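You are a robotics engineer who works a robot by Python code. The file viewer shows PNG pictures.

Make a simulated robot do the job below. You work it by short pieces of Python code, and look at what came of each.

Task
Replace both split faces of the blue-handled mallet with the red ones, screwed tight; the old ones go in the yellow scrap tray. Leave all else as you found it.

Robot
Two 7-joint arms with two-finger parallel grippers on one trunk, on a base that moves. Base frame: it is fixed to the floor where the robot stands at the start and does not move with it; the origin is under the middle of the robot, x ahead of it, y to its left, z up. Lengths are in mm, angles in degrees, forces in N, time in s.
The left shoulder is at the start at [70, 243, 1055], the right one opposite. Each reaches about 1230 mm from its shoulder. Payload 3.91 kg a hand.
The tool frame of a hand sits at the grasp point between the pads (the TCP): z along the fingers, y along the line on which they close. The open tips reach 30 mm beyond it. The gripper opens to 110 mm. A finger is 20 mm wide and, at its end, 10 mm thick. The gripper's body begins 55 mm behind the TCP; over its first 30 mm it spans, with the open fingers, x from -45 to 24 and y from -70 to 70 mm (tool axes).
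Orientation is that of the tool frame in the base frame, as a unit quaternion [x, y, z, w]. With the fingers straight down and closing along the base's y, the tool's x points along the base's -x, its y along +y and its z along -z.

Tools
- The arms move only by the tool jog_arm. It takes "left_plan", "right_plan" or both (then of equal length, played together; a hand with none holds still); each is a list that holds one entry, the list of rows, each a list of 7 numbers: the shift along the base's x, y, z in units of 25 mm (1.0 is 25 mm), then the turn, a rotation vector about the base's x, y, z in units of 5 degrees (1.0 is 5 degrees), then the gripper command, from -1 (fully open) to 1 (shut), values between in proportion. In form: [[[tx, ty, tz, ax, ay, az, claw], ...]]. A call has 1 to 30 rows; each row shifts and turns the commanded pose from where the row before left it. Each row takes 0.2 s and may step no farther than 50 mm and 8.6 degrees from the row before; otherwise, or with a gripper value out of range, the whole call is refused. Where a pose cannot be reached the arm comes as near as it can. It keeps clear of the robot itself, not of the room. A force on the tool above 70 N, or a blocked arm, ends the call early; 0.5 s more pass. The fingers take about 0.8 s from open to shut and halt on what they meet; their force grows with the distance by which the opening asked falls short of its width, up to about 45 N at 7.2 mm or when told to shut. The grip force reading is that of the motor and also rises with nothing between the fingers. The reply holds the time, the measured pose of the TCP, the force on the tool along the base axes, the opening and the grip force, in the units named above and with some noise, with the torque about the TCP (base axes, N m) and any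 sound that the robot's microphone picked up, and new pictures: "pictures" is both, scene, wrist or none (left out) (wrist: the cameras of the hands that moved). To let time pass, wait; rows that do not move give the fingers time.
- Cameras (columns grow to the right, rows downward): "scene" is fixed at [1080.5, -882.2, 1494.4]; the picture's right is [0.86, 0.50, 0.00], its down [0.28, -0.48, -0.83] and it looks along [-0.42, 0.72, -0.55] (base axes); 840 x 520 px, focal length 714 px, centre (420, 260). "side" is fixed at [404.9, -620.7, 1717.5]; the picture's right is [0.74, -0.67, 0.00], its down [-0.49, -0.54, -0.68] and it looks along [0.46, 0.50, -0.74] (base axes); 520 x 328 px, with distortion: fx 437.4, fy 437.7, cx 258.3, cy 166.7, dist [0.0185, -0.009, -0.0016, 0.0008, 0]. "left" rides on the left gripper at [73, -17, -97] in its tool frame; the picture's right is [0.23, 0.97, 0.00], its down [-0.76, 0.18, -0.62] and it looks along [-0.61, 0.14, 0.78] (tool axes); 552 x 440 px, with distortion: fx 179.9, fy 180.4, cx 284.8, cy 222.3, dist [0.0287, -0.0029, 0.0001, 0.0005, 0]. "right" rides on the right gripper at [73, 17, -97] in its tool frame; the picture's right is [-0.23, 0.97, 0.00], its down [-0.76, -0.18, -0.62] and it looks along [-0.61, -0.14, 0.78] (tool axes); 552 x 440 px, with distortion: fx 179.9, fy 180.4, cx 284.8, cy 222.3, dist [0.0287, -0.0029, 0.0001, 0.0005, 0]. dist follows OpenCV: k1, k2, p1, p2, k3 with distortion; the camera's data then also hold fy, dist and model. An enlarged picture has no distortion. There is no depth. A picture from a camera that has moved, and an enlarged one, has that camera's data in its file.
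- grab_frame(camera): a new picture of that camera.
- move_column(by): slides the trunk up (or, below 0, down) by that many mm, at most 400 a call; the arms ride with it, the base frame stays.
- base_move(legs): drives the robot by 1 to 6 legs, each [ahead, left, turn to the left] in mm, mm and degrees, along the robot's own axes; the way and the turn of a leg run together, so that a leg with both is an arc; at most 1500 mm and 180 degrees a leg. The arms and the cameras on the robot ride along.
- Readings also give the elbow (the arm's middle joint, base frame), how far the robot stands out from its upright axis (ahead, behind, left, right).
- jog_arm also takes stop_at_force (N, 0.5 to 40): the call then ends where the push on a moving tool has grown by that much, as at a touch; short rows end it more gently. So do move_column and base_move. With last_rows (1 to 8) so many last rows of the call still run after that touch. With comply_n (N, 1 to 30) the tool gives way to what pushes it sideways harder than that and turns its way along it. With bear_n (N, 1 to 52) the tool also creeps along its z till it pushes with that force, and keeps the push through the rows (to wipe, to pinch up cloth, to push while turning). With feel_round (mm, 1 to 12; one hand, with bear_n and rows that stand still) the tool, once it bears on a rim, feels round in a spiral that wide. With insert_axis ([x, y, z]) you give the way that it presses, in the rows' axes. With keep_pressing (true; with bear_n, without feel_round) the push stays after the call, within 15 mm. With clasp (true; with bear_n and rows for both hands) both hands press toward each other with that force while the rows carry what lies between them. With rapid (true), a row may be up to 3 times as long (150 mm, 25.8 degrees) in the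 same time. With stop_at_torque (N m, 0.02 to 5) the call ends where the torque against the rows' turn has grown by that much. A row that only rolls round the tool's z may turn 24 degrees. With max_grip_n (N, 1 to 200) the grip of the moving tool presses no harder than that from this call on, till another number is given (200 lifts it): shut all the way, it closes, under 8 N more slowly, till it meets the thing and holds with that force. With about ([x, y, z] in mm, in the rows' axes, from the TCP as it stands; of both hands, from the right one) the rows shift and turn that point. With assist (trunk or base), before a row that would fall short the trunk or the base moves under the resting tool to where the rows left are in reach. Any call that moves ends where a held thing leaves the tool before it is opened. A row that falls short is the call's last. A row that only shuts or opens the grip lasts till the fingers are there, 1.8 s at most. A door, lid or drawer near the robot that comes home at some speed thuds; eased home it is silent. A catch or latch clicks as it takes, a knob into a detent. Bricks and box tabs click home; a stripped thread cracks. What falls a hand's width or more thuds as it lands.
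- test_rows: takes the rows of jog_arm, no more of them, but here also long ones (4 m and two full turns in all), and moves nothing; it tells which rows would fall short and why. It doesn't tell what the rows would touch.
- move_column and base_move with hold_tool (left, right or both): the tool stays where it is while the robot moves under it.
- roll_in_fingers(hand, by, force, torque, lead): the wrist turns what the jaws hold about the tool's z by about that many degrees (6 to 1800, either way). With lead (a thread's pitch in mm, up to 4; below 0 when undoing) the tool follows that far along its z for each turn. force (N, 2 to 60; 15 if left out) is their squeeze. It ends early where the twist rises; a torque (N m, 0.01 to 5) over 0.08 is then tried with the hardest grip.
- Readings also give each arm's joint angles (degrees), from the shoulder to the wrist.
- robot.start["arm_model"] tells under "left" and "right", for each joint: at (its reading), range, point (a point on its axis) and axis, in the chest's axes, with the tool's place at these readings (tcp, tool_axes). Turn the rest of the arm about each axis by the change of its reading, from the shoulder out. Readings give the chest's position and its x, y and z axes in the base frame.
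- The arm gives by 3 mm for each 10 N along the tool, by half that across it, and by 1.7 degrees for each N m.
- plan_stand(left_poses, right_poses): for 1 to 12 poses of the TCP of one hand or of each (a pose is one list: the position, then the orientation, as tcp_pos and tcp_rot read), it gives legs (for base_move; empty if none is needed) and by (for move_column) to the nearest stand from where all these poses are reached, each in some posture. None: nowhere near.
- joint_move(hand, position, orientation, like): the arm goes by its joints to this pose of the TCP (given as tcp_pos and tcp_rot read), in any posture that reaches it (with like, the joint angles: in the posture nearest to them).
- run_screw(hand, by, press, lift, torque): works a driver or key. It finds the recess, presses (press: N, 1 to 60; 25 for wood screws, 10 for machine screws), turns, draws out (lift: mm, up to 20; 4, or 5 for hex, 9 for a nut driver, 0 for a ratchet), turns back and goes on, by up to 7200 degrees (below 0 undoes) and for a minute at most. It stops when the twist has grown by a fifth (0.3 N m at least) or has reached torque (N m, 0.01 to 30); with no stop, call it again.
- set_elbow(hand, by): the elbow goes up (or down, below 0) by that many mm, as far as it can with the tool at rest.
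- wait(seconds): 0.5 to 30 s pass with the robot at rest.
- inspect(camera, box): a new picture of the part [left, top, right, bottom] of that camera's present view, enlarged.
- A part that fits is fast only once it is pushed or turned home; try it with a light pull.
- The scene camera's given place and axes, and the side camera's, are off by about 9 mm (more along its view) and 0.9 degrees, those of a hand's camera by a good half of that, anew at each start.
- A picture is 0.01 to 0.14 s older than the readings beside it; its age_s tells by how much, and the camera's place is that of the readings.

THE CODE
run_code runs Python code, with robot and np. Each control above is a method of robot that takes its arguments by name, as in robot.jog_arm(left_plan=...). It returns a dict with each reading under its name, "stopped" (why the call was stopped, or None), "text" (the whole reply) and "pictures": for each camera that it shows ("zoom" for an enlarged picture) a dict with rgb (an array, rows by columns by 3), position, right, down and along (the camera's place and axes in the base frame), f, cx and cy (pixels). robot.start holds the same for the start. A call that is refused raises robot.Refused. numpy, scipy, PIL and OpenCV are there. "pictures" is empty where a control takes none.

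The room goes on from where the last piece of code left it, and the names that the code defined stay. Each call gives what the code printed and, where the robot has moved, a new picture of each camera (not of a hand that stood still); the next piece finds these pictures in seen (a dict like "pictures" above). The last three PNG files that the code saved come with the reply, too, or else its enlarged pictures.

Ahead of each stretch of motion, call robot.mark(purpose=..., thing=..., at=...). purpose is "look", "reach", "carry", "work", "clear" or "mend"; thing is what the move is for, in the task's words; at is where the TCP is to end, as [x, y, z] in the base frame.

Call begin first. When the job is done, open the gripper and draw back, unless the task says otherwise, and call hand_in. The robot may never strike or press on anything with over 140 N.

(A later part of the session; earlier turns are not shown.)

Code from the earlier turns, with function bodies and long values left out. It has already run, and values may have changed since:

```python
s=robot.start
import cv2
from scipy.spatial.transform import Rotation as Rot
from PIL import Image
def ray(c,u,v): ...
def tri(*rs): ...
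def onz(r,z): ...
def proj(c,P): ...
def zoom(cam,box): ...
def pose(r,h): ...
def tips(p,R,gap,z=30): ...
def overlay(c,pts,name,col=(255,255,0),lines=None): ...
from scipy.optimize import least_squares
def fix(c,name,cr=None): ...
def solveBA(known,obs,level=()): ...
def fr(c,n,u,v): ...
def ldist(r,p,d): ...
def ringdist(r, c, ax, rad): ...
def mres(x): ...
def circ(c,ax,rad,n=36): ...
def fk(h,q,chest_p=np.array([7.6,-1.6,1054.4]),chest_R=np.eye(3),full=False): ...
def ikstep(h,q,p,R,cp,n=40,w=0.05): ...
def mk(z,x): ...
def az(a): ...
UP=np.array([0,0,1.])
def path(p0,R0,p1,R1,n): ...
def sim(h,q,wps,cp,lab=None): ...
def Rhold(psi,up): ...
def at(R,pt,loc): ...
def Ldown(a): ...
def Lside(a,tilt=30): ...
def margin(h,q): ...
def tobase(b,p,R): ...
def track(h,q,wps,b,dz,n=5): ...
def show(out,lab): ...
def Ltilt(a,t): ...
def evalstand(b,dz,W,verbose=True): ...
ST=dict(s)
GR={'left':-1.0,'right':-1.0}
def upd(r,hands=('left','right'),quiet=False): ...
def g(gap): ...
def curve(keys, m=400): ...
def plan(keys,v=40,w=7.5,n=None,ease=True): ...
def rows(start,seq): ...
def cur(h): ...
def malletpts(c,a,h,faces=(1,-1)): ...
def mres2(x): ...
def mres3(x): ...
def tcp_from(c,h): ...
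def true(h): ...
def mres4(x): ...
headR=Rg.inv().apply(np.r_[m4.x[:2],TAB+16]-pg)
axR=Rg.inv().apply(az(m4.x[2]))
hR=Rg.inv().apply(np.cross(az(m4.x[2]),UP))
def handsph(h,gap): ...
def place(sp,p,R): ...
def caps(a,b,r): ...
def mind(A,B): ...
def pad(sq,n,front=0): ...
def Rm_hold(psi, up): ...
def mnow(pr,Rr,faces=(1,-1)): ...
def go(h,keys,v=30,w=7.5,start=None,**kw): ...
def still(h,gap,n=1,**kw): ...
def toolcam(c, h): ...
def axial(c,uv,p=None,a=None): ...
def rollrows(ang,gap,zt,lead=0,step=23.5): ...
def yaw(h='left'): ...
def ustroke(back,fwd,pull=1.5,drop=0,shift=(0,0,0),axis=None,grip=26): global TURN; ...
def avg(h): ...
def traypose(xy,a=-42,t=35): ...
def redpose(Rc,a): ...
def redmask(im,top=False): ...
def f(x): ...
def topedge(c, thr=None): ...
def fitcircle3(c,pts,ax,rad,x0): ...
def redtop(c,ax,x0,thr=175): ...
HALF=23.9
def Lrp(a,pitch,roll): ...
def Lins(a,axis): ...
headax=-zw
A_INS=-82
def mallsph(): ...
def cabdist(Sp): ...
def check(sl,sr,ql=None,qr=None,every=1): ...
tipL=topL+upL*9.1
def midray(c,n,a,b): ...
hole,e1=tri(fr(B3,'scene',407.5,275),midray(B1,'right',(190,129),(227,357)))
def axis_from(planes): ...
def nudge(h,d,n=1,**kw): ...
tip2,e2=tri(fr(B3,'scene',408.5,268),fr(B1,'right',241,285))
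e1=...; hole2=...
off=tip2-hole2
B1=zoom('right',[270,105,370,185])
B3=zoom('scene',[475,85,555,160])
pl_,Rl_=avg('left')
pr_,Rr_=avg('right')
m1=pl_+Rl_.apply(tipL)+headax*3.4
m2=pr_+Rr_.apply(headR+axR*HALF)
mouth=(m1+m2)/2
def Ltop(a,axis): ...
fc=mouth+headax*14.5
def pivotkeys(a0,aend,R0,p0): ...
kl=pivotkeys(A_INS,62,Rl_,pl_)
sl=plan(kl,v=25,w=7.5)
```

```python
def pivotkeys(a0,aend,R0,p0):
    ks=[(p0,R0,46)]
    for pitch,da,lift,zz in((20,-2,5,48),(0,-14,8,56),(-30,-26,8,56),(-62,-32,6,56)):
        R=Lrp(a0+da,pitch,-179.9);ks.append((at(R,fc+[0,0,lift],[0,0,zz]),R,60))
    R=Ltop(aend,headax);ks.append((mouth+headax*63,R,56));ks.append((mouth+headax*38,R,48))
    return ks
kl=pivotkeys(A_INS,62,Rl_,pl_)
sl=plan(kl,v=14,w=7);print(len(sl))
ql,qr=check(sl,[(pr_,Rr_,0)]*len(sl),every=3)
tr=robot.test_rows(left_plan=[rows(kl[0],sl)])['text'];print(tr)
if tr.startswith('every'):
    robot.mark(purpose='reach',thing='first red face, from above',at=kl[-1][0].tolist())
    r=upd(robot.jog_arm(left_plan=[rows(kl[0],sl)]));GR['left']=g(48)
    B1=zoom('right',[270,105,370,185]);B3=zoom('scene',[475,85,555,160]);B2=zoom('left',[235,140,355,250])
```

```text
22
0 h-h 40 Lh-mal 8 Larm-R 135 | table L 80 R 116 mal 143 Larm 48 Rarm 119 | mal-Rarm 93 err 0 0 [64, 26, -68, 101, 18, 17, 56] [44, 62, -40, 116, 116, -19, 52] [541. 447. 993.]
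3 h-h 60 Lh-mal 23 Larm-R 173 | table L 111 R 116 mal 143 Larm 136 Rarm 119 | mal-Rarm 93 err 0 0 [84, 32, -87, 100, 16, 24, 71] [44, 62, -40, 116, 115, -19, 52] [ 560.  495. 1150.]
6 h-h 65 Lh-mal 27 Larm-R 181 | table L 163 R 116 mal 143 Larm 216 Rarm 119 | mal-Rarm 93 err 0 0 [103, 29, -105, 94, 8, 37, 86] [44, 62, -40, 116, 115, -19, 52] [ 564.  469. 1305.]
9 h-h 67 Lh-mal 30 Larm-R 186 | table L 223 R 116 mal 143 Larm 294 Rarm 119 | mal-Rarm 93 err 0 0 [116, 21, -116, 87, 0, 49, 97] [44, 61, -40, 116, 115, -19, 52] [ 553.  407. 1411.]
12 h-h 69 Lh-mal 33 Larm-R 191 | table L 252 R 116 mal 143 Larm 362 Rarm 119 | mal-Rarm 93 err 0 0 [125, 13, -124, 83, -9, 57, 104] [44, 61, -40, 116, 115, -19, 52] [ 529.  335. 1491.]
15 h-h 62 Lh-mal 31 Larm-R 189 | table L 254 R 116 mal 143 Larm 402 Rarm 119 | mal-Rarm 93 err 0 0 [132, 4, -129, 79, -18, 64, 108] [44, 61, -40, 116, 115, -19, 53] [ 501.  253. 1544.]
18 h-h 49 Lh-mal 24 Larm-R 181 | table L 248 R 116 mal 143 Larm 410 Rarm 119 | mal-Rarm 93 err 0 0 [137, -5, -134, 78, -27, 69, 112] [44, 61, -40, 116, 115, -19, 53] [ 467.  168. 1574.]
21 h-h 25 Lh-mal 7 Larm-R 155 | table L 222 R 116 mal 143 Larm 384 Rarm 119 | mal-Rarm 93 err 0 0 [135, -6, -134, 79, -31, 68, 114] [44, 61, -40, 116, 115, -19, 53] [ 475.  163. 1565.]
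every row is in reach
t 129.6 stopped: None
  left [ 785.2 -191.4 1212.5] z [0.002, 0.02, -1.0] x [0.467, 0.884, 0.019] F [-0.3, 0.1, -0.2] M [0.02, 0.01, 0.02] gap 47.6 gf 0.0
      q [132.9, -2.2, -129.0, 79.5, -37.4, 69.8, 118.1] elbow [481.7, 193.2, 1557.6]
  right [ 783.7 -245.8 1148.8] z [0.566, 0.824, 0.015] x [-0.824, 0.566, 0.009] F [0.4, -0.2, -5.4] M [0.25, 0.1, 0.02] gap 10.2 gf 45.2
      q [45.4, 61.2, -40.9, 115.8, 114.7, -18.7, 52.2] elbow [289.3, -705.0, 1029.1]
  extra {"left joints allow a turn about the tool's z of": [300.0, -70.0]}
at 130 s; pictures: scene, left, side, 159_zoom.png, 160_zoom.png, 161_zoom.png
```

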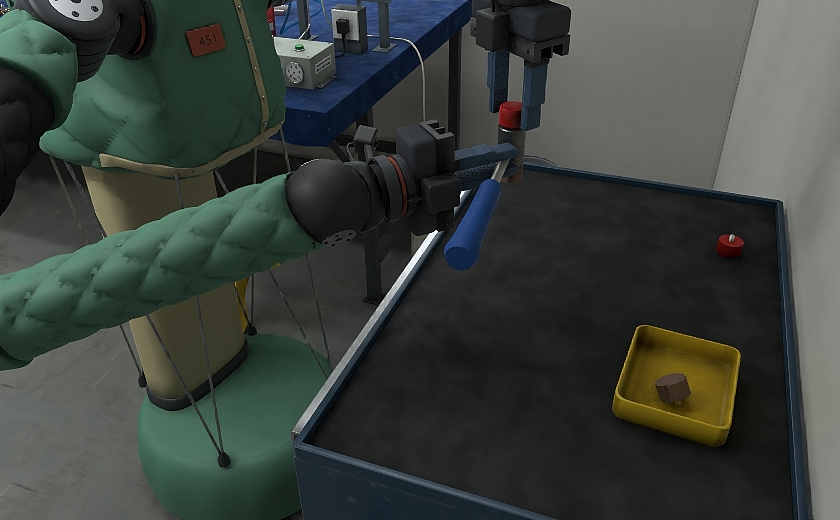

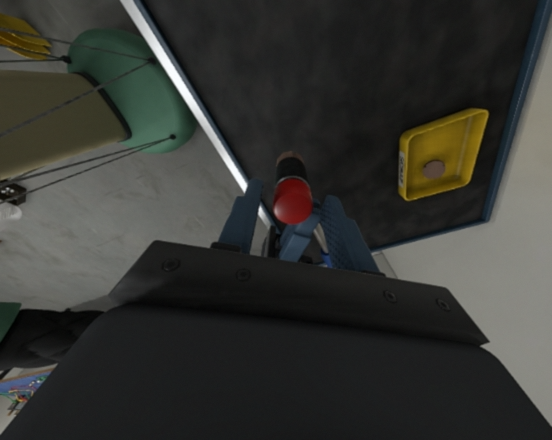

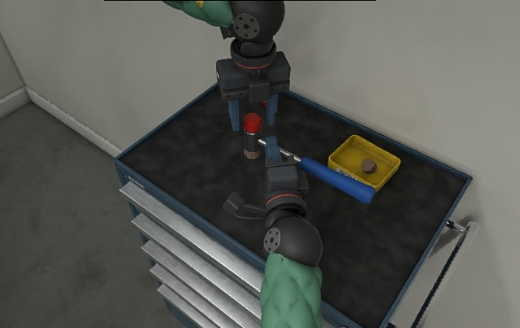

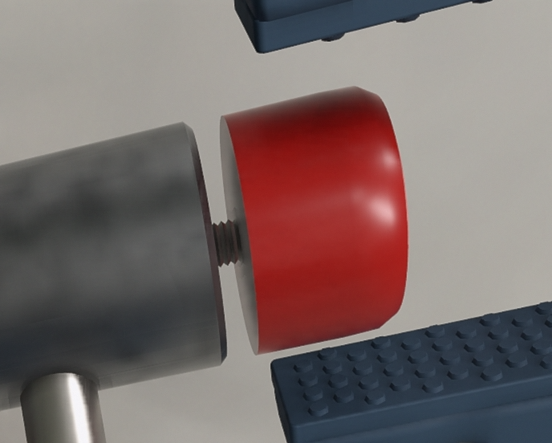

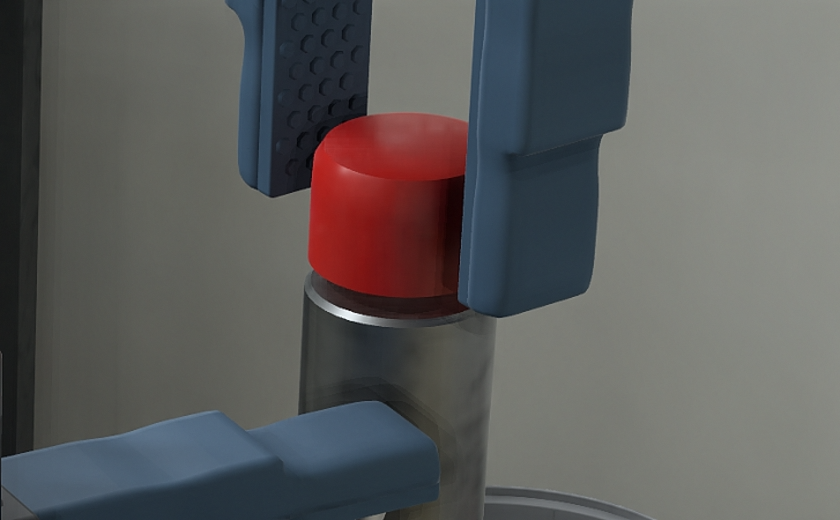

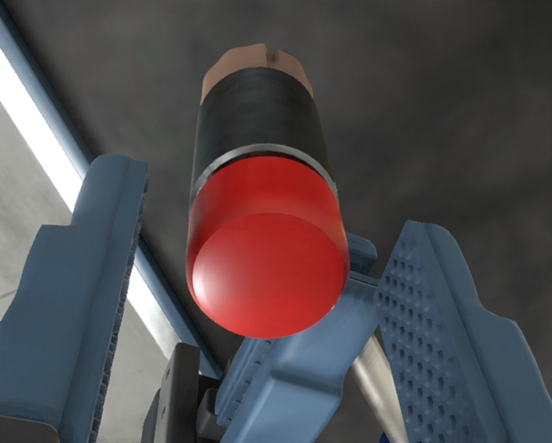

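```python
print('face base',axial(B1,(221,117)),axial(B1,(259,353)),'top',axial(B1,(381,95)),'steel',axial(B1,(185,123)),axial(B1,(222,364)))
PROF=[(0,15.4),(16.6,15.4),(19.3,13.6)]
def fitred(c,x0=(0,0,32.),zfix=None,show=None):
    m_=topedge(c)|((c['rgb'].min(2)>120)&(c['rgb'][...,0].astype(int)-c['rgb'][...,1]>25)&(c['rgb'][...,0]>190))
    m_=cv2.morphologyEx(m_.astype(np.uint8),cv2.MORPH_CLOSE,np.ones((5,5),np.uint8))
    n_,lab,stt,cen=cv2.connectedComponentsWithStats(m_);m_=(lab==1+np.argmax(stt[1:,4])).astype(np.uint8)
    cnt=max(cv2.findContours(m_,cv2.RETR_EXTERNAL,cv2.CHAIN_APPROX_NONE)[0],key=len)[:,0][::5].astype(float)
    tc=toolcam(c,'left')
    def hull(x):
        z=x[2] if zfix is None else zfix
        Q=np.vstack([circ(np.array([x[0],x[1],z-t]),np.array([0,0,1.]),r_,90) for t,r_ in PROF])
        return cv2.convexHull(proj(tc,Q).astype(np.float32))
    def f(x):
        H=hull(x);return [cv2.pointPolygonTest(H,(float(u),float(v)),True)-0.5 for u,v in cnt]
    r_=least_squares(f,x0,loss='cauchy',f_scale=1.0,diff_step=None,x_scale=1,jac=lambda x:np.array([(np.array(f(x+e_*0.05))-f(x-e_*0.05))/0.1 for e_ in np.eye(3)]).T)
    if show:
        im=c['rgb'].copy();cv2.polylines(im,[hull(r_.x).round().astype(np.int32)],True,(255,255,0),1);Image.fromarray(im).save(show)
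    return r_.x,np.median(np.abs(r_.fun))
print(fitred(B2,show='o1.png'))
for z in(31,32,33,34): print(z,fitred(B2,zfix=z))
# the left tips seen by the right camera, in the right hand's frame
pl_,Rl_=avg('left');pr_,Rr_=avg('right')
T=tips(pl_,Rl_,47.6);print({k:proj(toolcam(B1,'right'),Rr_.inv().apply(v-pr_))[0].round(0).tolist() for k,v in T.items() if k[2]=='in'})
print('by hands: face base in L',Rl_.inv().apply(pr_+Rr_.apply(headR+axR*28.3)-pl_))
```

```text
face base (np.float64(28.21), np.float64(15.02)) (np.float64(28.39), np.float64(15.29)) top (np.float64(48.47), np.float64(12.93)) steel (np.float64(23.55), np.float64(15.38)) (np.float64(23.12), np.float64(15.67))
(array([ 0.04, -0.69, 32.98]), np.float64(1.0957201919469755))
31 (array([ 1.16, -1.37, 32.  ]), np.float64(1.0683162701219855))
32 (array([ 0.57, -0.98, 32.  ]), np.float64(1.0109864124545798))
33 (array([ 0.03, -0.68, 32.  ]), np.float64(1.0839059833639533))
34 (array([-0.44, -0.44, 32.  ]), np.float64(1.4583377916740579))
{(1, 1, 'in'): [276.0, 352.0], (-1, 1, 'in'): [299.0, 421.0], (1, -1, 'in'): [244.0, 15.0], (-1, -1, 'in'): [269.0, 63.0]}
by hands: face base in L [ 0.45 -0.01 34.49]
at 130 s; pictures: o1.png
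```

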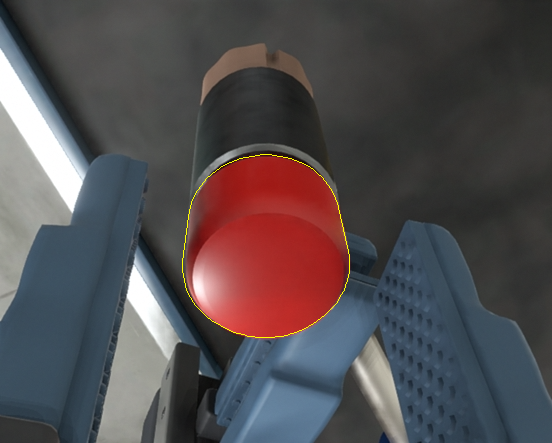

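```python
def gapnow():
    c=zoom('right',[270,105,370,185]);return c
pl_,Rl_=avg('left');zt=Rl_.apply([0,0,1])
robot.mark(purpose='work',thing='screw in the first red face',at=(pl_+zt*6).tolist())
d=Rl_.apply([0.1,-0.4,1.0])/25
rw=[[*map(float,d),0,0,0,g(36)],[0,0,0,0,0,0,g(26)]]
upd(robot.jog_arm(left_plan=[rw]),['left']);GR['left']=g(26)
rw=[[*map(float,zt*1.5/25),0,0,0,g(26)]]+rollrows(60,26,zt,1.0,step=12)+rollrows(215,26,zt,1.0)+[[0,0,0,0,0,0,g(26)]]*2
r=upd(robot.jog_arm(left_plan=[rw],stop_at_torque=0.3));TURN=275
B1=gapnow();B2=zoom('left',[235,140,355,250])
```

```text
t 130.2 stopped: None
  left [ 783.9 -191.2 1210.7] z [0.001, 0.022, -1.0] x [0.467, 0.884, 0.02] F [-0.6, 0.9, 1.7] M [-0.05, -0.04, 0.0] gap 29.6 gf 17.9
      q [132.8, -2.2, -129.0, 79.6, -37.4, 69.8, 118.1] elbow [481.7, 193.2, 1557.6]
  extra {"left joints allow a turn about the tool's z of": [300.0, -70.0]}
t 133.9 stopped: None
  left [ 786.2 -190.  1208.7] z [-0.002, 0.021, -1.0] x [-0.839, 0.544, 0.013] F [-2.7, -1.3, 1.3] M [0.0, 0.1, 0.04] gap 29.2 gf 22.2
      q [107.9, 7.3, -92.7, 79.5, -73.2, 93.6, -140.8] elbow [583.7, 274.7, 1373.0]
  right [ 784.3 -244.6 1147.1] z [0.572, 0.82, 0.008] x [-0.82, 0.572, 0.008] F [3.8, 0.8, -6.1] M [0.13, 0.22, -0.19] gap 10.2 gf 44.5
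      q [45.9, 61.6, -41.6, 116.0, 113.9, -18.3, 53.0] elbow [288.7, -705.7, 1034.5]
  extra {'left_mean force': [-3.48, -1.32, 2.23], 'right_mean force': [3.35, 1.41, -6.35], "left joints allow a turn about the tool's z of": [30.0, -340.0]}
at 134 s; pictures: scene, left, side, 168_zoom.png, 169_zoom.png
```

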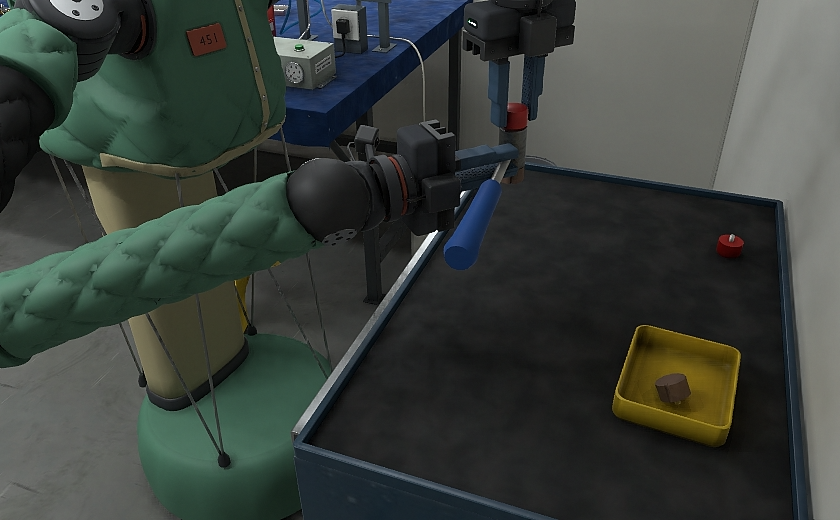

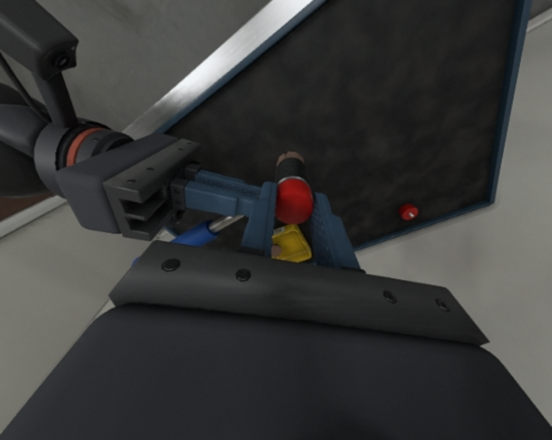

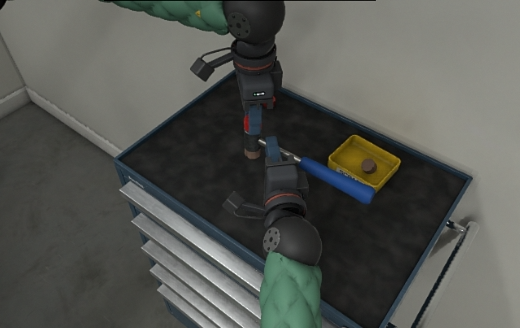

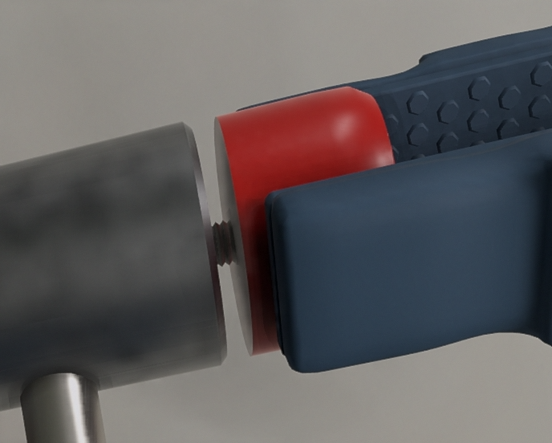

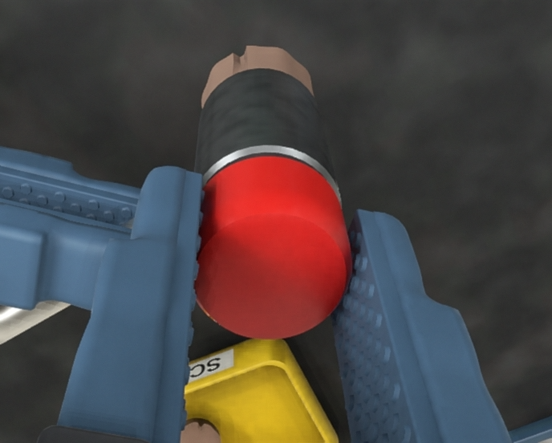

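```python
def sstroke(back,fwd,rise=0,shift=(0,0,0),grip=26,tq=0.3,step=23.5):
    global TURN
    zt=-headax
    rw=[[0,0,0,0,0,0,g(43)]]
    bk=rollrows(-back,43,zt)
    for x in bk: x[:3]=[float(v) for v in (-zt*rise+np.array(shift))/25/len(bk)]
    rw+=bk+[[0,0,0,0,0,0,g(grip)]]+rollrows(fwd,grip,zt,1.0,step)+[[0,0,0,0,0,0,g(grip)]]*2
    r=upd(robot.jog_arm(left_plan=[rw[:30]],stop_at_torque=tq),quiet=True);GR['left']=g(grip);TURN+=fwd
    print('t',r['t'],'turns %.2f'%(TURN/360),r['stopped'],'L',r['left_tcp_pos'],'R',r['right_tcp_pos'],'F',r.get('left_mean force',r['left_contact_force']),'M',r['left_moment'],'gap',r['left_finger_gap'],'J7',r['left_joint angles'][6],[(k,r[k]) for k in r if k not in s and 'mean' not in k and 'allow' not in k and k!='pictures'])
    return r
sh=np.array([-0.5,-0.2,0]);rise=0.6
for i in range(3):
    r=sstroke(275,275,rise=rise,shift=sh)
    F=np.array(r.get('left_mean force',r['left_contact_force']))
    sh=np.r_[F[:2],0]*0.1;rise=float(np.clip(F[2]*0.3,-0.5,0.5))
    if r['stopped'] or np.hypot(F[0],F[1])>6: break
B1=gapnow();B2=zoom('left',[235,140,355,250])
```

```text
t 141.0 turns 1.53 None L [784.2, -191.3, 1207.9] R [783.5, -245.1, 1149.7] F [-1.7, -1.0, 0.24] M [0.05, 0.09, -0.05] gap 29.6 J7 -140.6 []
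t 148.0 turns 2.29 None L [785.5, -190.2, 1206.1] R [783.4, -245.0, 1149.9] F [-3.13, -0.56, -0.27] M [0.08, 0.08, 0.05] gap 29.7 J7 -140.7 []
t 154.8 turns 3.06 None L [783.9, -191.5, 1205.8] R [783.5, -245.0, 1149.6] F [-2.22, -0.89, 0.01] M [-0.03, 0.12, 0.02] gap 29.7 J7 -140.4 []
at 155 s; pictures: scene, side, 174_zoom.png, 175_zoom.png
```

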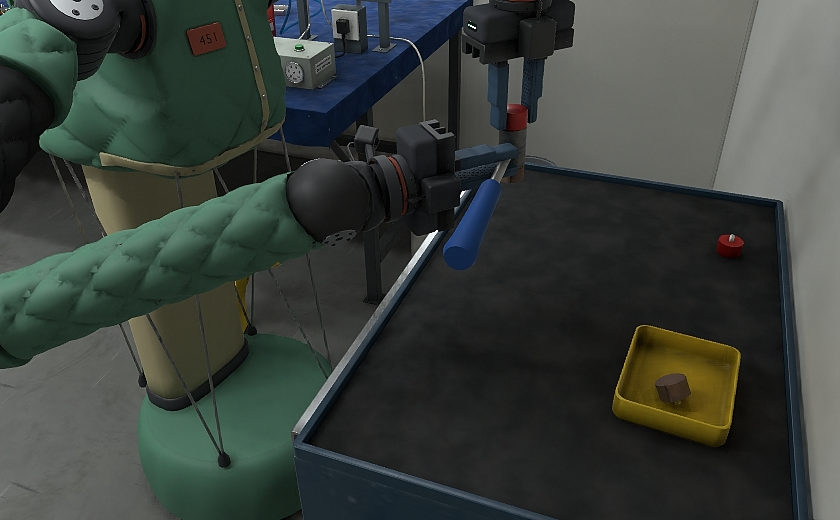

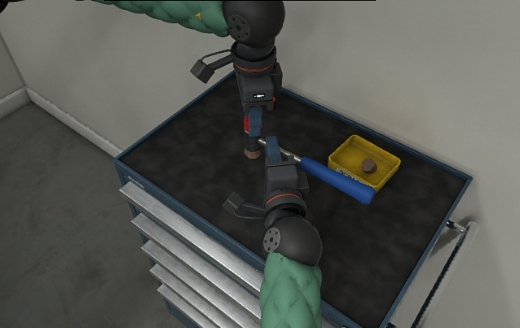

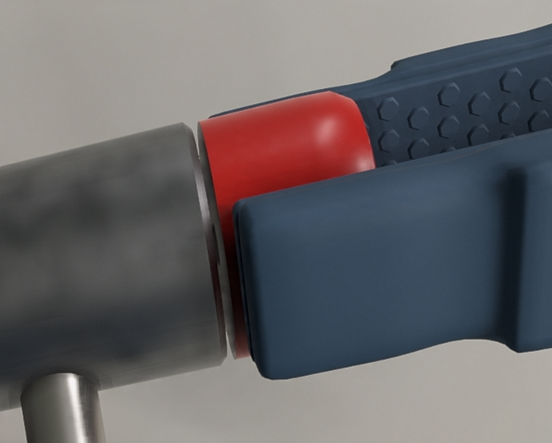

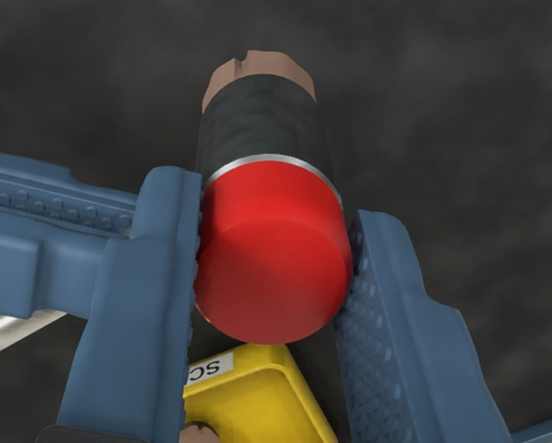

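```python
r=sstroke(275,275,rise=0.5,shift=(-0.2,-0.1,0))
if not r['stopped']:
    zt=-headax
    rw=[[0,0,0,0,0,0,g(43)]]+rollrows(-200,43,zt)+[[0,0,0,0,0,0,1]]+rollrows(171,0,zt,1.0,step=9)
    print(len(rw))
    r=upd(robot.jog_arm(left_plan=[rw],stop_at_torque=0.35));GR['left']=1;print(yaw())
B1=gapnow();B2=zoom('left',[235,140,355,250])
```

```text
t 161.6 turns 3.82 None L [783.8, -191.4, 1204.7] R [783.2, -245.3, 1149.2] F [-2.81, 0.67, 2.73] M [-0.03, 0.09, 0.01] gap 29.5 J7 -140.6 []
30
t 167.2 stopped: stopped in row 19 (left hand): the torque grew by the amount asked; the commanded pose is now the measured one
  left [ 784.5 -191.7 1203.7] z [0.008, 0.019, -1.0] x [0.406, -0.914, -0.014] F [-0.8, 1.6, 0.1] M [0.07, 0.07, -0.22] gap 29.1 gf 44.7
      q [116.7, 5.9, -105.5, 79.9, -62.7, 84.0, 2.8] elbow [556.0, 262.7, 1440.0]
  right [ 783.9 -244.9 1148.4] z [0.575, 0.818, 0.014] x [-0.818, 0.575, 0.011] F [2.9, -1.3, -5.4] M [0.29, 0.15, 0.17] gap 10.2 gf 44.6
      q [45.9, 61.6, -41.6, 116.1, 113.9, -17.9, 53.3] elbow [288.2, -703.5, 1035.4]
  extra {"left joints allow a turn about the tool's z of": [180.0, -190.0], 'stopped in row 19 (left hand)': 'the torque grew by the amount asked; the commanded pose is now the measured one'}
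-66.07060765834456
at 167 s; pictures: scene, left, side, 179_zoom.png, 180_zoom.png
```

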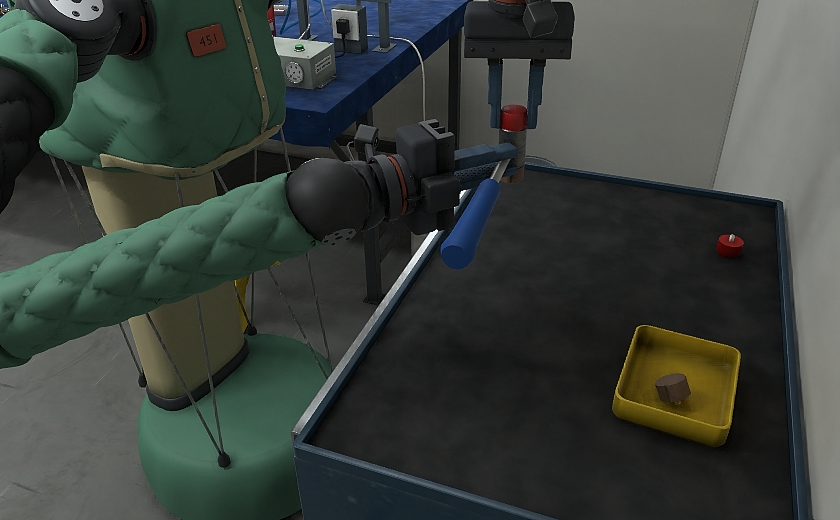

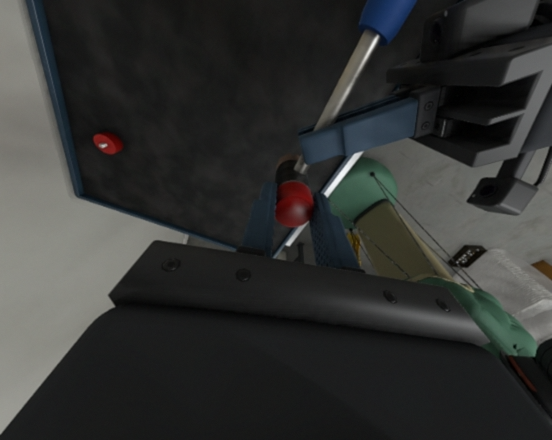

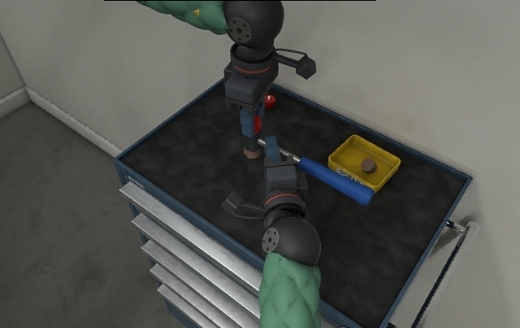

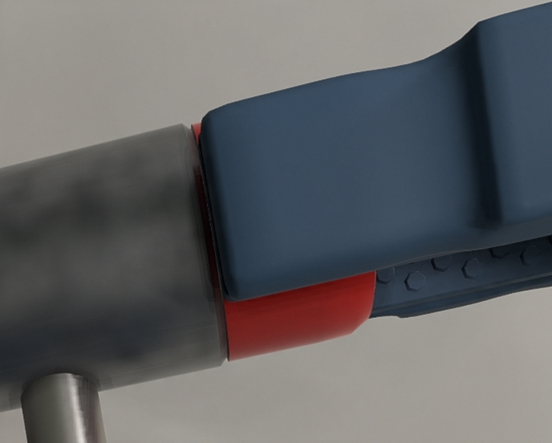

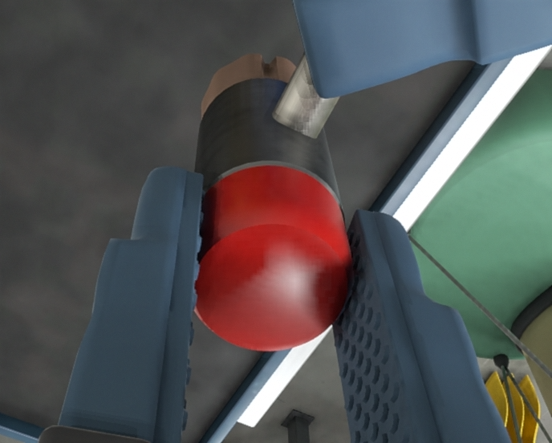

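```python
robot.mark(purpose='work',thing='tighten the first red face',at=list(ST['left_tcp_pos']))
zt=-headax
def tighten(deg,step=1.0,tq=1.0):
    rw=rollrows(deg,0,zt,0,step=step)+[[0,0,0,0,0,0,1]]*2
    r=upd(robot.jog_arm(left_plan=[rw],stop_at_torque=tq));print('yaw',yaw(),'R yaw',yaw('right'));return r
r=tighten(8)
B1=gapnow();B3=zoom('scene',[430,85,570,280])
```

```text
t 169.5 stopped: None
  left [ 784.6 -191.5 1204. ] z [0.01, 0.02, -1.0] x [0.301, -0.954, -0.016] F [0.7, -1.1, 0.1] M [0.05, 0.02, 0.35] gap 29.1 gf 44.8
      q [116.1, 6.1, -104.6, 80.0, -63.7, 84.5, -3.4] elbow [559.4, 265.0, 1436.1]
  right [ 783.8 -244.7 1148.7] z [0.578, 0.816, 0.019] x [-0.816, 0.578, 0.01] F [-1.2, 1.1, -3.6] M [0.18, 0.07, -0.26] gap 10.2 gf 45.3
      q [46.2, 61.8, -42.2, 116.3, 113.0, -17.1, 54.1] elbow [289.8, -708.5, 1033.7]
  extra {'left_mean force': [2.1, -0.82, 0.05], 'right_mean force': [-2.6, 1.18, -3.79], "left joints allow a turn about the tool's z of": [170.0, -200.0]}
yaw -72.49435243769537 R yaw 144.673837757613
at 170 s; pictures: scene, left, side, 183_zoom.png, 184_zoom.png
```

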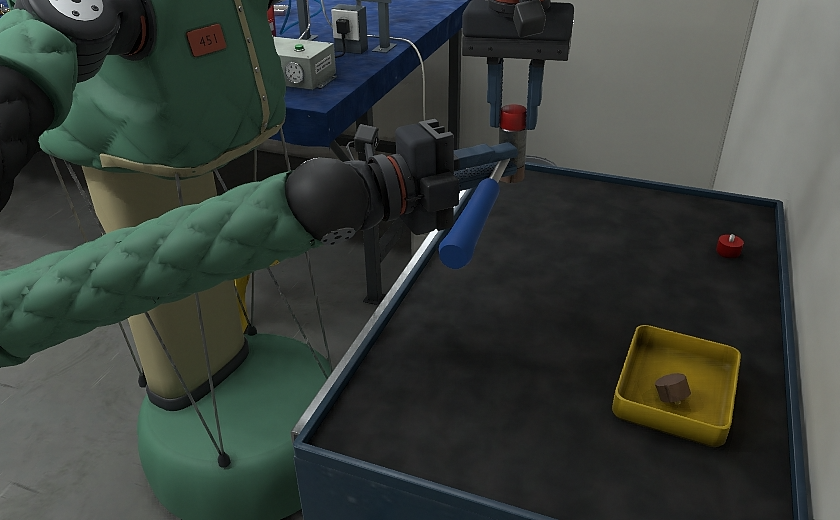

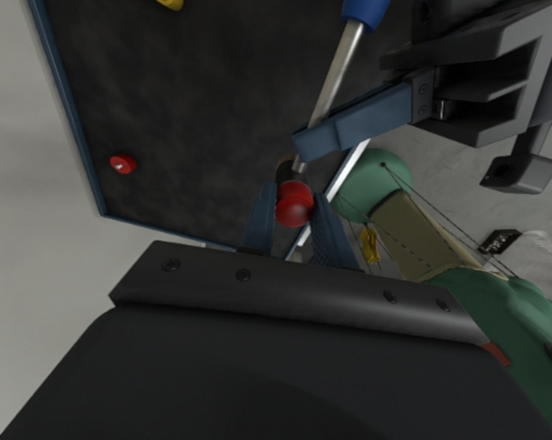

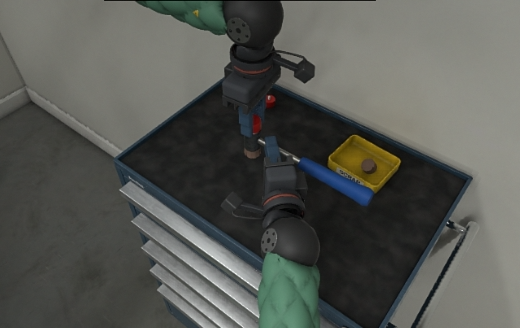

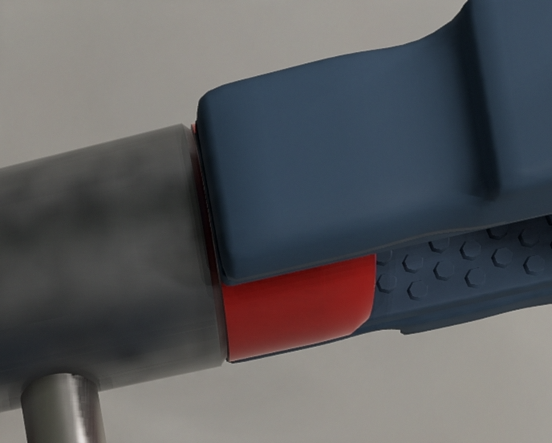

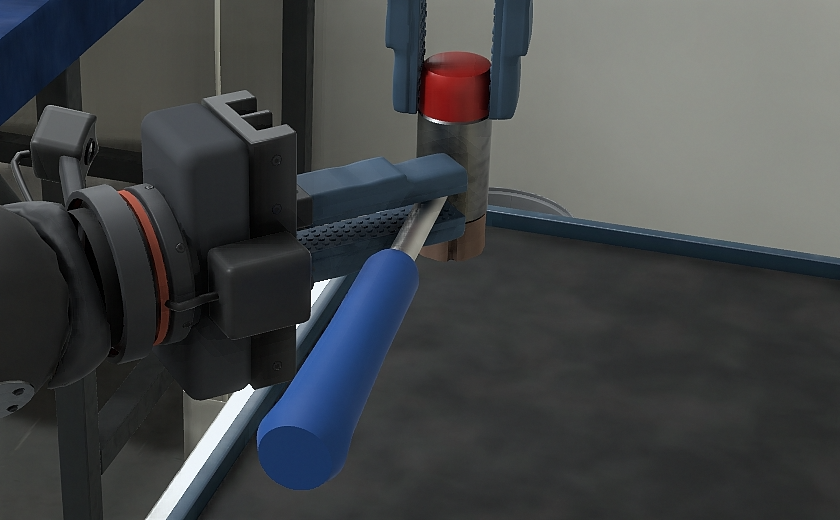

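```python
r=tighten(12,step=1.5,tq=0.65)
B1=gapnow();B3=zoom('scene',[430,85,570,280])
```

```text
t 172.0 stopped: None
  left [ 784.8 -191.3 1202.8] z [0.009, 0.013, -1.0] x [0.103, -0.995, -0.012] F [2.7, -1.0, 0.3] M [-0.01, -0.18, 0.6] gap 29.5 gf 45.1
      q [114.9, 6.5, -103.0, 80.1, -65.1, 85.3, -14.4] elbow [568.5, 266.0, 1428.0]
  right [ 782.2 -244.9 1147. ] z [0.584, 0.812, 0.013] x [-0.812, 0.584, 0.007] F [-3.8, 1.7, -5.4] M [0.1, 0.1, -0.45] gap 10.2 gf 44.4
      q [46.6, 62.2, -42.9, 116.5, 112.4, -16.7, 54.8] elbow [289.3, -709.6, 1038.9]
  extra {'left_mean force': [2.93, -1.37, 1.2], 'right_mean force': [-3.04, 1.88, -5.71], "left joints allow a turn about the tool's z of": [160.0, -210.0]}
yaw -84.08141888340549 R yaw 144.2600685500222
at 172 s; pictures: scene, left, side, 187_zoom.png, 188_zoom.png
```

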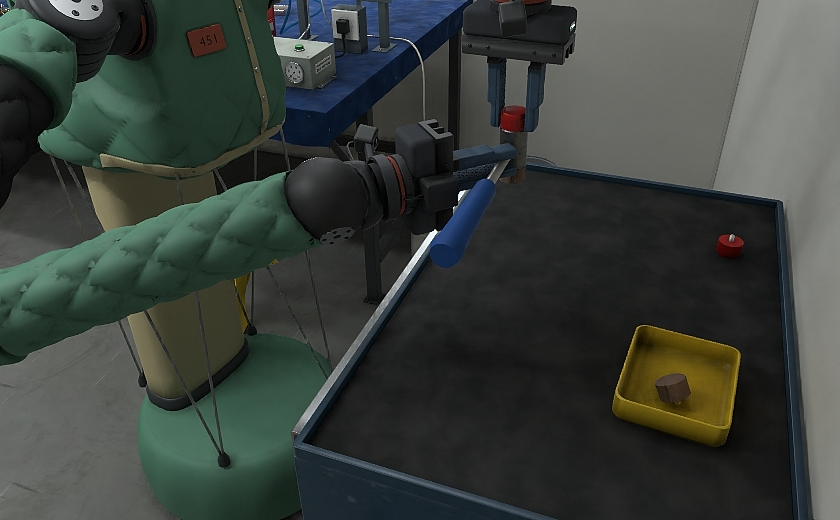

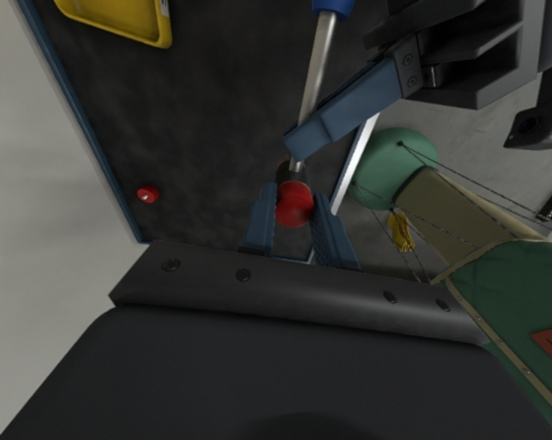

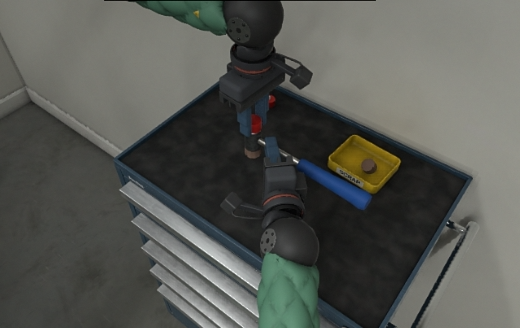

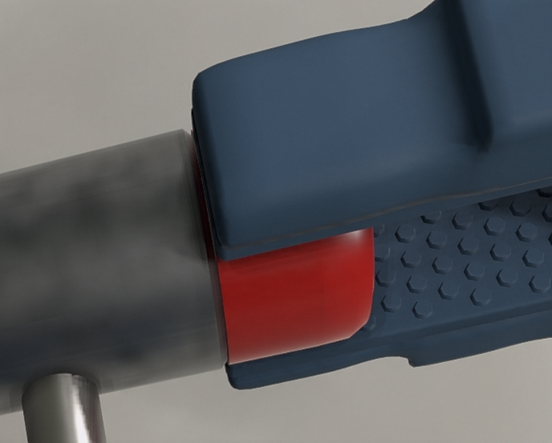

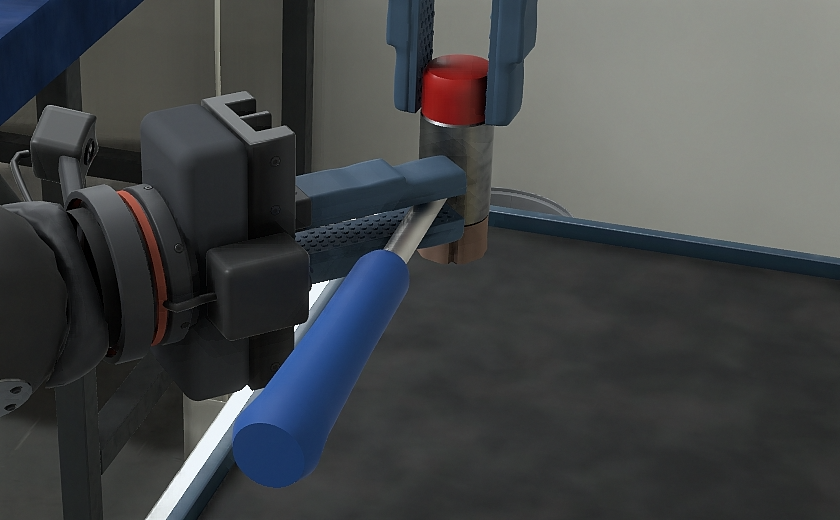

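```python
rw=rollrows(8,0,zt,0,step=1.35)
for x in rw: x[:3]=[float(v) for v in -az(11)*1.6/25/len(rw)]
r=upd(robot.jog_arm(left_plan=[rw+[[0,0,0,0,0,0,1]]*2],stop_at_torque=0.35));print(yaw(),yaw('right'))
B1=gapnow();B3=zoom('scene',[430,85,570,280])
```

```text
t 173.7 stopped: None
  left [ 783.9 -193.9 1204.2] z [0.013, 0.018, -1.0] x [-0.045, -0.999, -0.019] F [5.3, 1.3, -0.3] M [0.09, -0.24, 0.35] gap 28.9 gf 44.9
      q [114.7, 6.4, -102.5, 80.2, -65.7, 85.8, -22.5] elbow [566.0, 269.0, 1424.3]
  right [ 781.6 -243.6 1148.5] z [0.574, 0.818, 0.018] x [-0.819, 0.574, 0.006] F [-6.1, -0.9, -4.2] M [0.18, -0.02, -0.06] gap 10.2 gf 44.7
      q [45.7, 61.7, -41.6, 116.3, 113.8, -17.6, 53.1] elbow [288.0, -706.7, 1032.5]
  extra {'left_mean force': [6.1, 0.88, 0.48], 'right_mean force': [-5.72, -1.11, -5.22], "left joints allow a turn about the tool's z of": [150.0, -220.0]}
-92.58627838257242 144.95164179125734
at 174 s; pictures: scene, left, side, 191_zoom.png, 192_zoom.png
```

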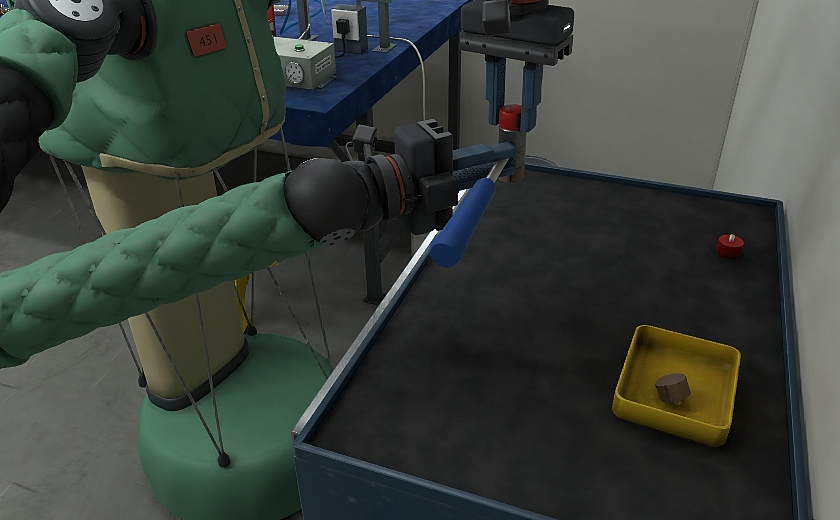

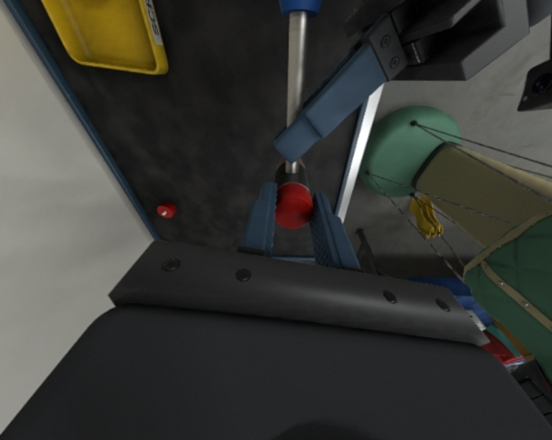

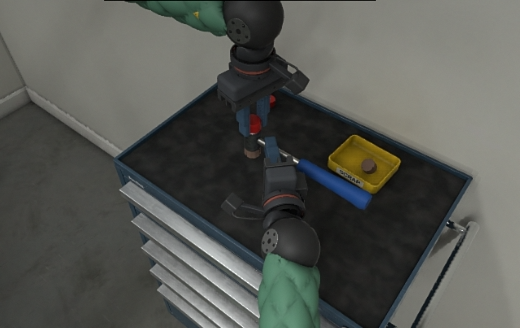

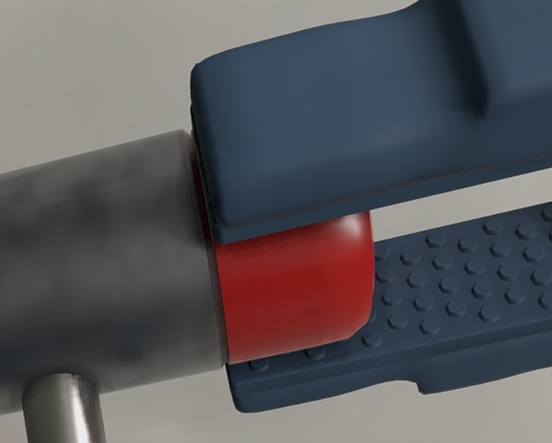

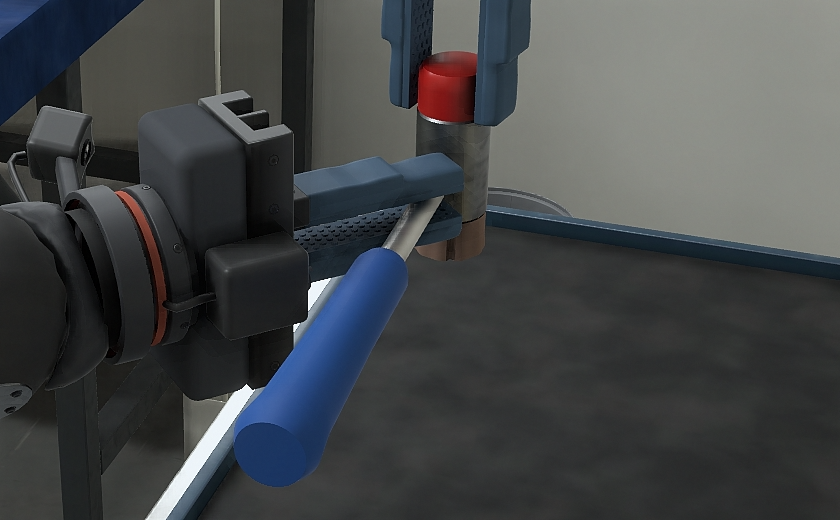

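```python
robot.mark(purpose='work',thing='tighten the first red face',at=(np.array(ST['left_tcp_pos'])+[0,0,2.5]).tolist())
d=(headax*2.5+az(11)*1.8)/25
r=upd(robot.jog_arm(left_plan=[[[0,0,0,0,0,0,g(37)],[*map(float,d),0,0,0,g(37)],[0,0,0,0,0,0,1]]]))
B0=gapnow()
def tlog(n,deg,lim=0.8):
    best=0
    for i in range(n):
        r=upd(robot.jog_arm(left_plan=[rollrows(deg,0,zt,0,step=deg/2+0.01)]),quiet=True)
        M=r['left_moment'][2];print('t',r['t'],'yaw %.1f'%yaw(),'Ryaw %.1f'%yaw('right'),'M',r['left_moment'],'F',r['left_contact_force'],'RM',r['right_moment'],'gap',r['left_finger_gap'],r['stopped'],[(k,r[k]) for k in r if k not in s and 'mean' not in k and 'allow' not in k and k!='pictures'])
        if M>lim or M<best-0.08: break
        best=max(best,M)
tlog(6,3.0)
B1=gapnow();B3=zoom('scene',[430,85,570,280])
```

```text
t 176.2 stopped: None
  left [ 785.8 -192.2 1205. ] z [0.003, 0.017, -1.0] x [-0.054, -0.998, -0.017] F [0.5, -2.1, 0.5] M [0.01, -0.04, 0.01] gap 28.9 gf 44.8
      q [114.5, 6.4, -102.3, 79.8, -65.4, 86.2, -23.2] elbow [564.9, 267.4, 1425.0]
  right [ 784.1 -244.3 1147.7] z [0.573, 0.819, 0.013] x [-0.819, 0.573, 0.011] F [0.4, 2.2, -5.2] M [0.17, 0.15, -0.04] gap 10.2 gf 44.9
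      q [46.1, 61.6, -41.9, 116.1, 113.6, -17.8, 53.6] elbow [288.8, -705.3, 1032.4]
  extra {"left joints allow a turn about the tool's z of": [150.0, -220.0]}
t 176.8 yaw -95.2 Ryaw 144.4 M [0.0, -0.1, 0.46] F [2.3, -2.8, 0.8] RM [0.17, 0.09, -0.36] gap 29.3 None []
t 177.5 yaw -97.9 Ryaw 144.4 M [0.05, -0.13, 0.59] F [2.2, -1.8, -0.3] RM [0.2, 0.06, -0.43] gap 29.0 None []
t 178.1 yaw -101.0 Ryaw 144.1 M [-0.03, -0.13, 0.73] F [2.9, -3.1, -0.6] RM [0.14, 0.09, -0.65] gap 29.0 None []
t 179.0 yaw -103.6 Ryaw 143.8 M [0.06, -0.09, 0.87] F [2.3, -0.1, -0.2] RM [0.23, -0.01, -0.76] gap 29.1 None []
at 179 s; pictures: scene, left, side, 195_zoom.png, 200_zoom.png, 201_zoom.png
```

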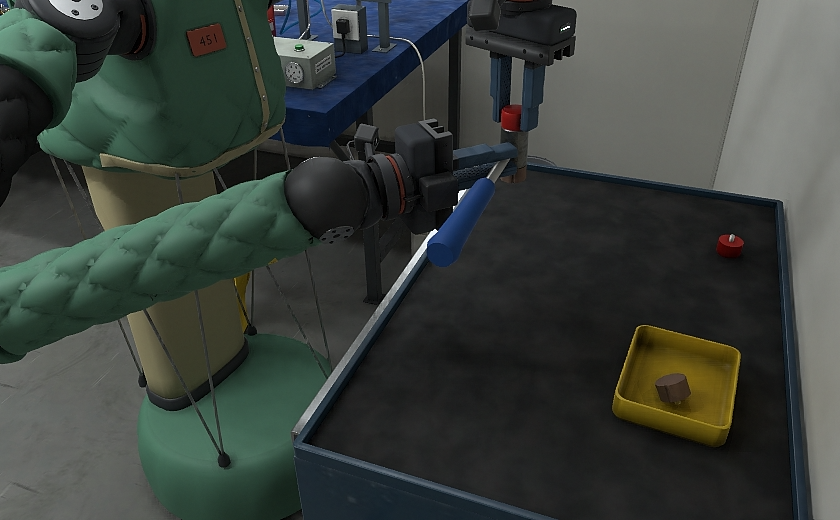

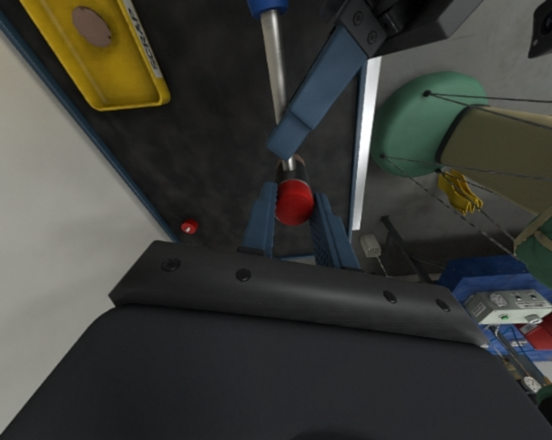

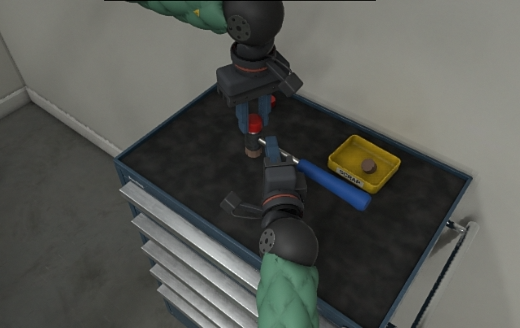

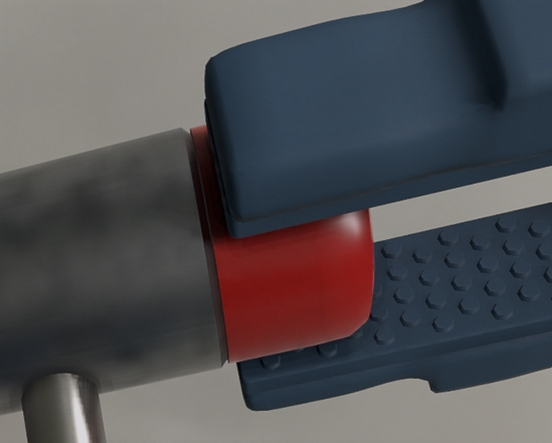

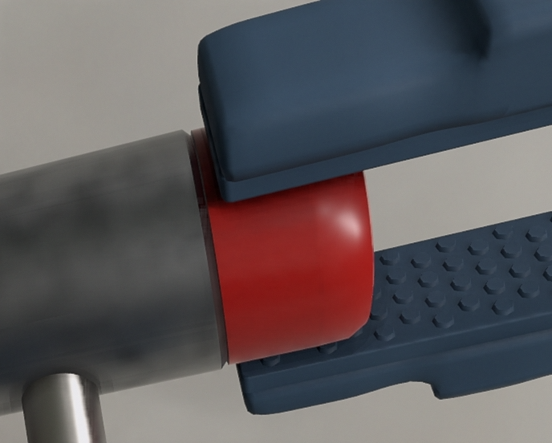

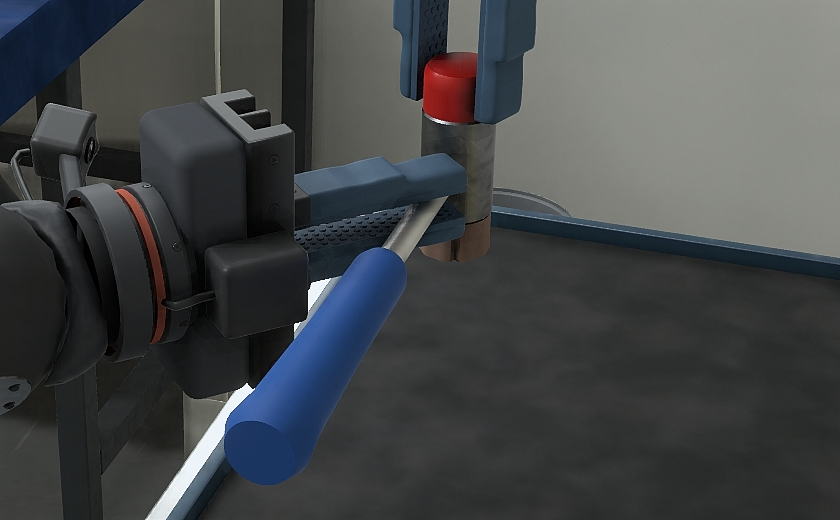

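```python
robot.mark(purpose='clear',thing='first red face, tight',at=(np.array(ST['left_tcp_pos'])+[0,0,50]).tolist())
r=upd(robot.jog_arm(left_plan=[[[0,0,0,0,0,0,g(50)]]]));GR['left']=g(50)
A7=zoom('right',[205,105,355,225]);B2=zoom('left',[225,0,365,240])
overlay(toolcam(A7,'right'),malletpts(headR,axR,hR),'o1.png')
pr_,Rr_=avg('right');pl_,Rl_=avg('left')
hR2=Rot.from_rotvec(axR*np.radians(-3)).apply(hR)
pp=np.array([headR+h_*t for h_ in(hR2,) for t in np.arange(20,240,10)])
overlay(fix(B3,'scene'),pr_+Rr_.apply(pp),'o2.png')
```

```text
t 179.6 stopped: None
  left [ 786.4 -191.1 1205.3] z [0.006, 0.015, -1.0] x [-0.258, -0.966, -0.016] F [-0.2, -0.1, 0.5] M [0.02, -0.02, -0.01] gap 50.1 gf 0.0
      q [113.4, 6.8, -100.7, 79.8, -66.7, 87.2, -34.7] elbow [566.9, 269.8, 1416.2]
  right [ 782.3 -243.  1147.6] z [0.575, 0.818, 0.017] x [-0.818, 0.575, 0.011] F [-0.4, -0.5, -4.9] M [0.25, 0.14, -0.01] gap 10.2 gf 44.8
      q [45.7, 61.5, -41.5, 116.1, 114.0, -17.9, 53.1] elbow [290.0, -708.0, 1032.4]
  extra {'left_mean force': [1.02, -1.0, -0.43], 'right_mean force': [-1.16, 0.8, -4.25], "left joints allow a turn about the tool's z of": [140.0, -230.0]}
at 180 s; pictures: scene, left, side, o1.png, o2.png
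```

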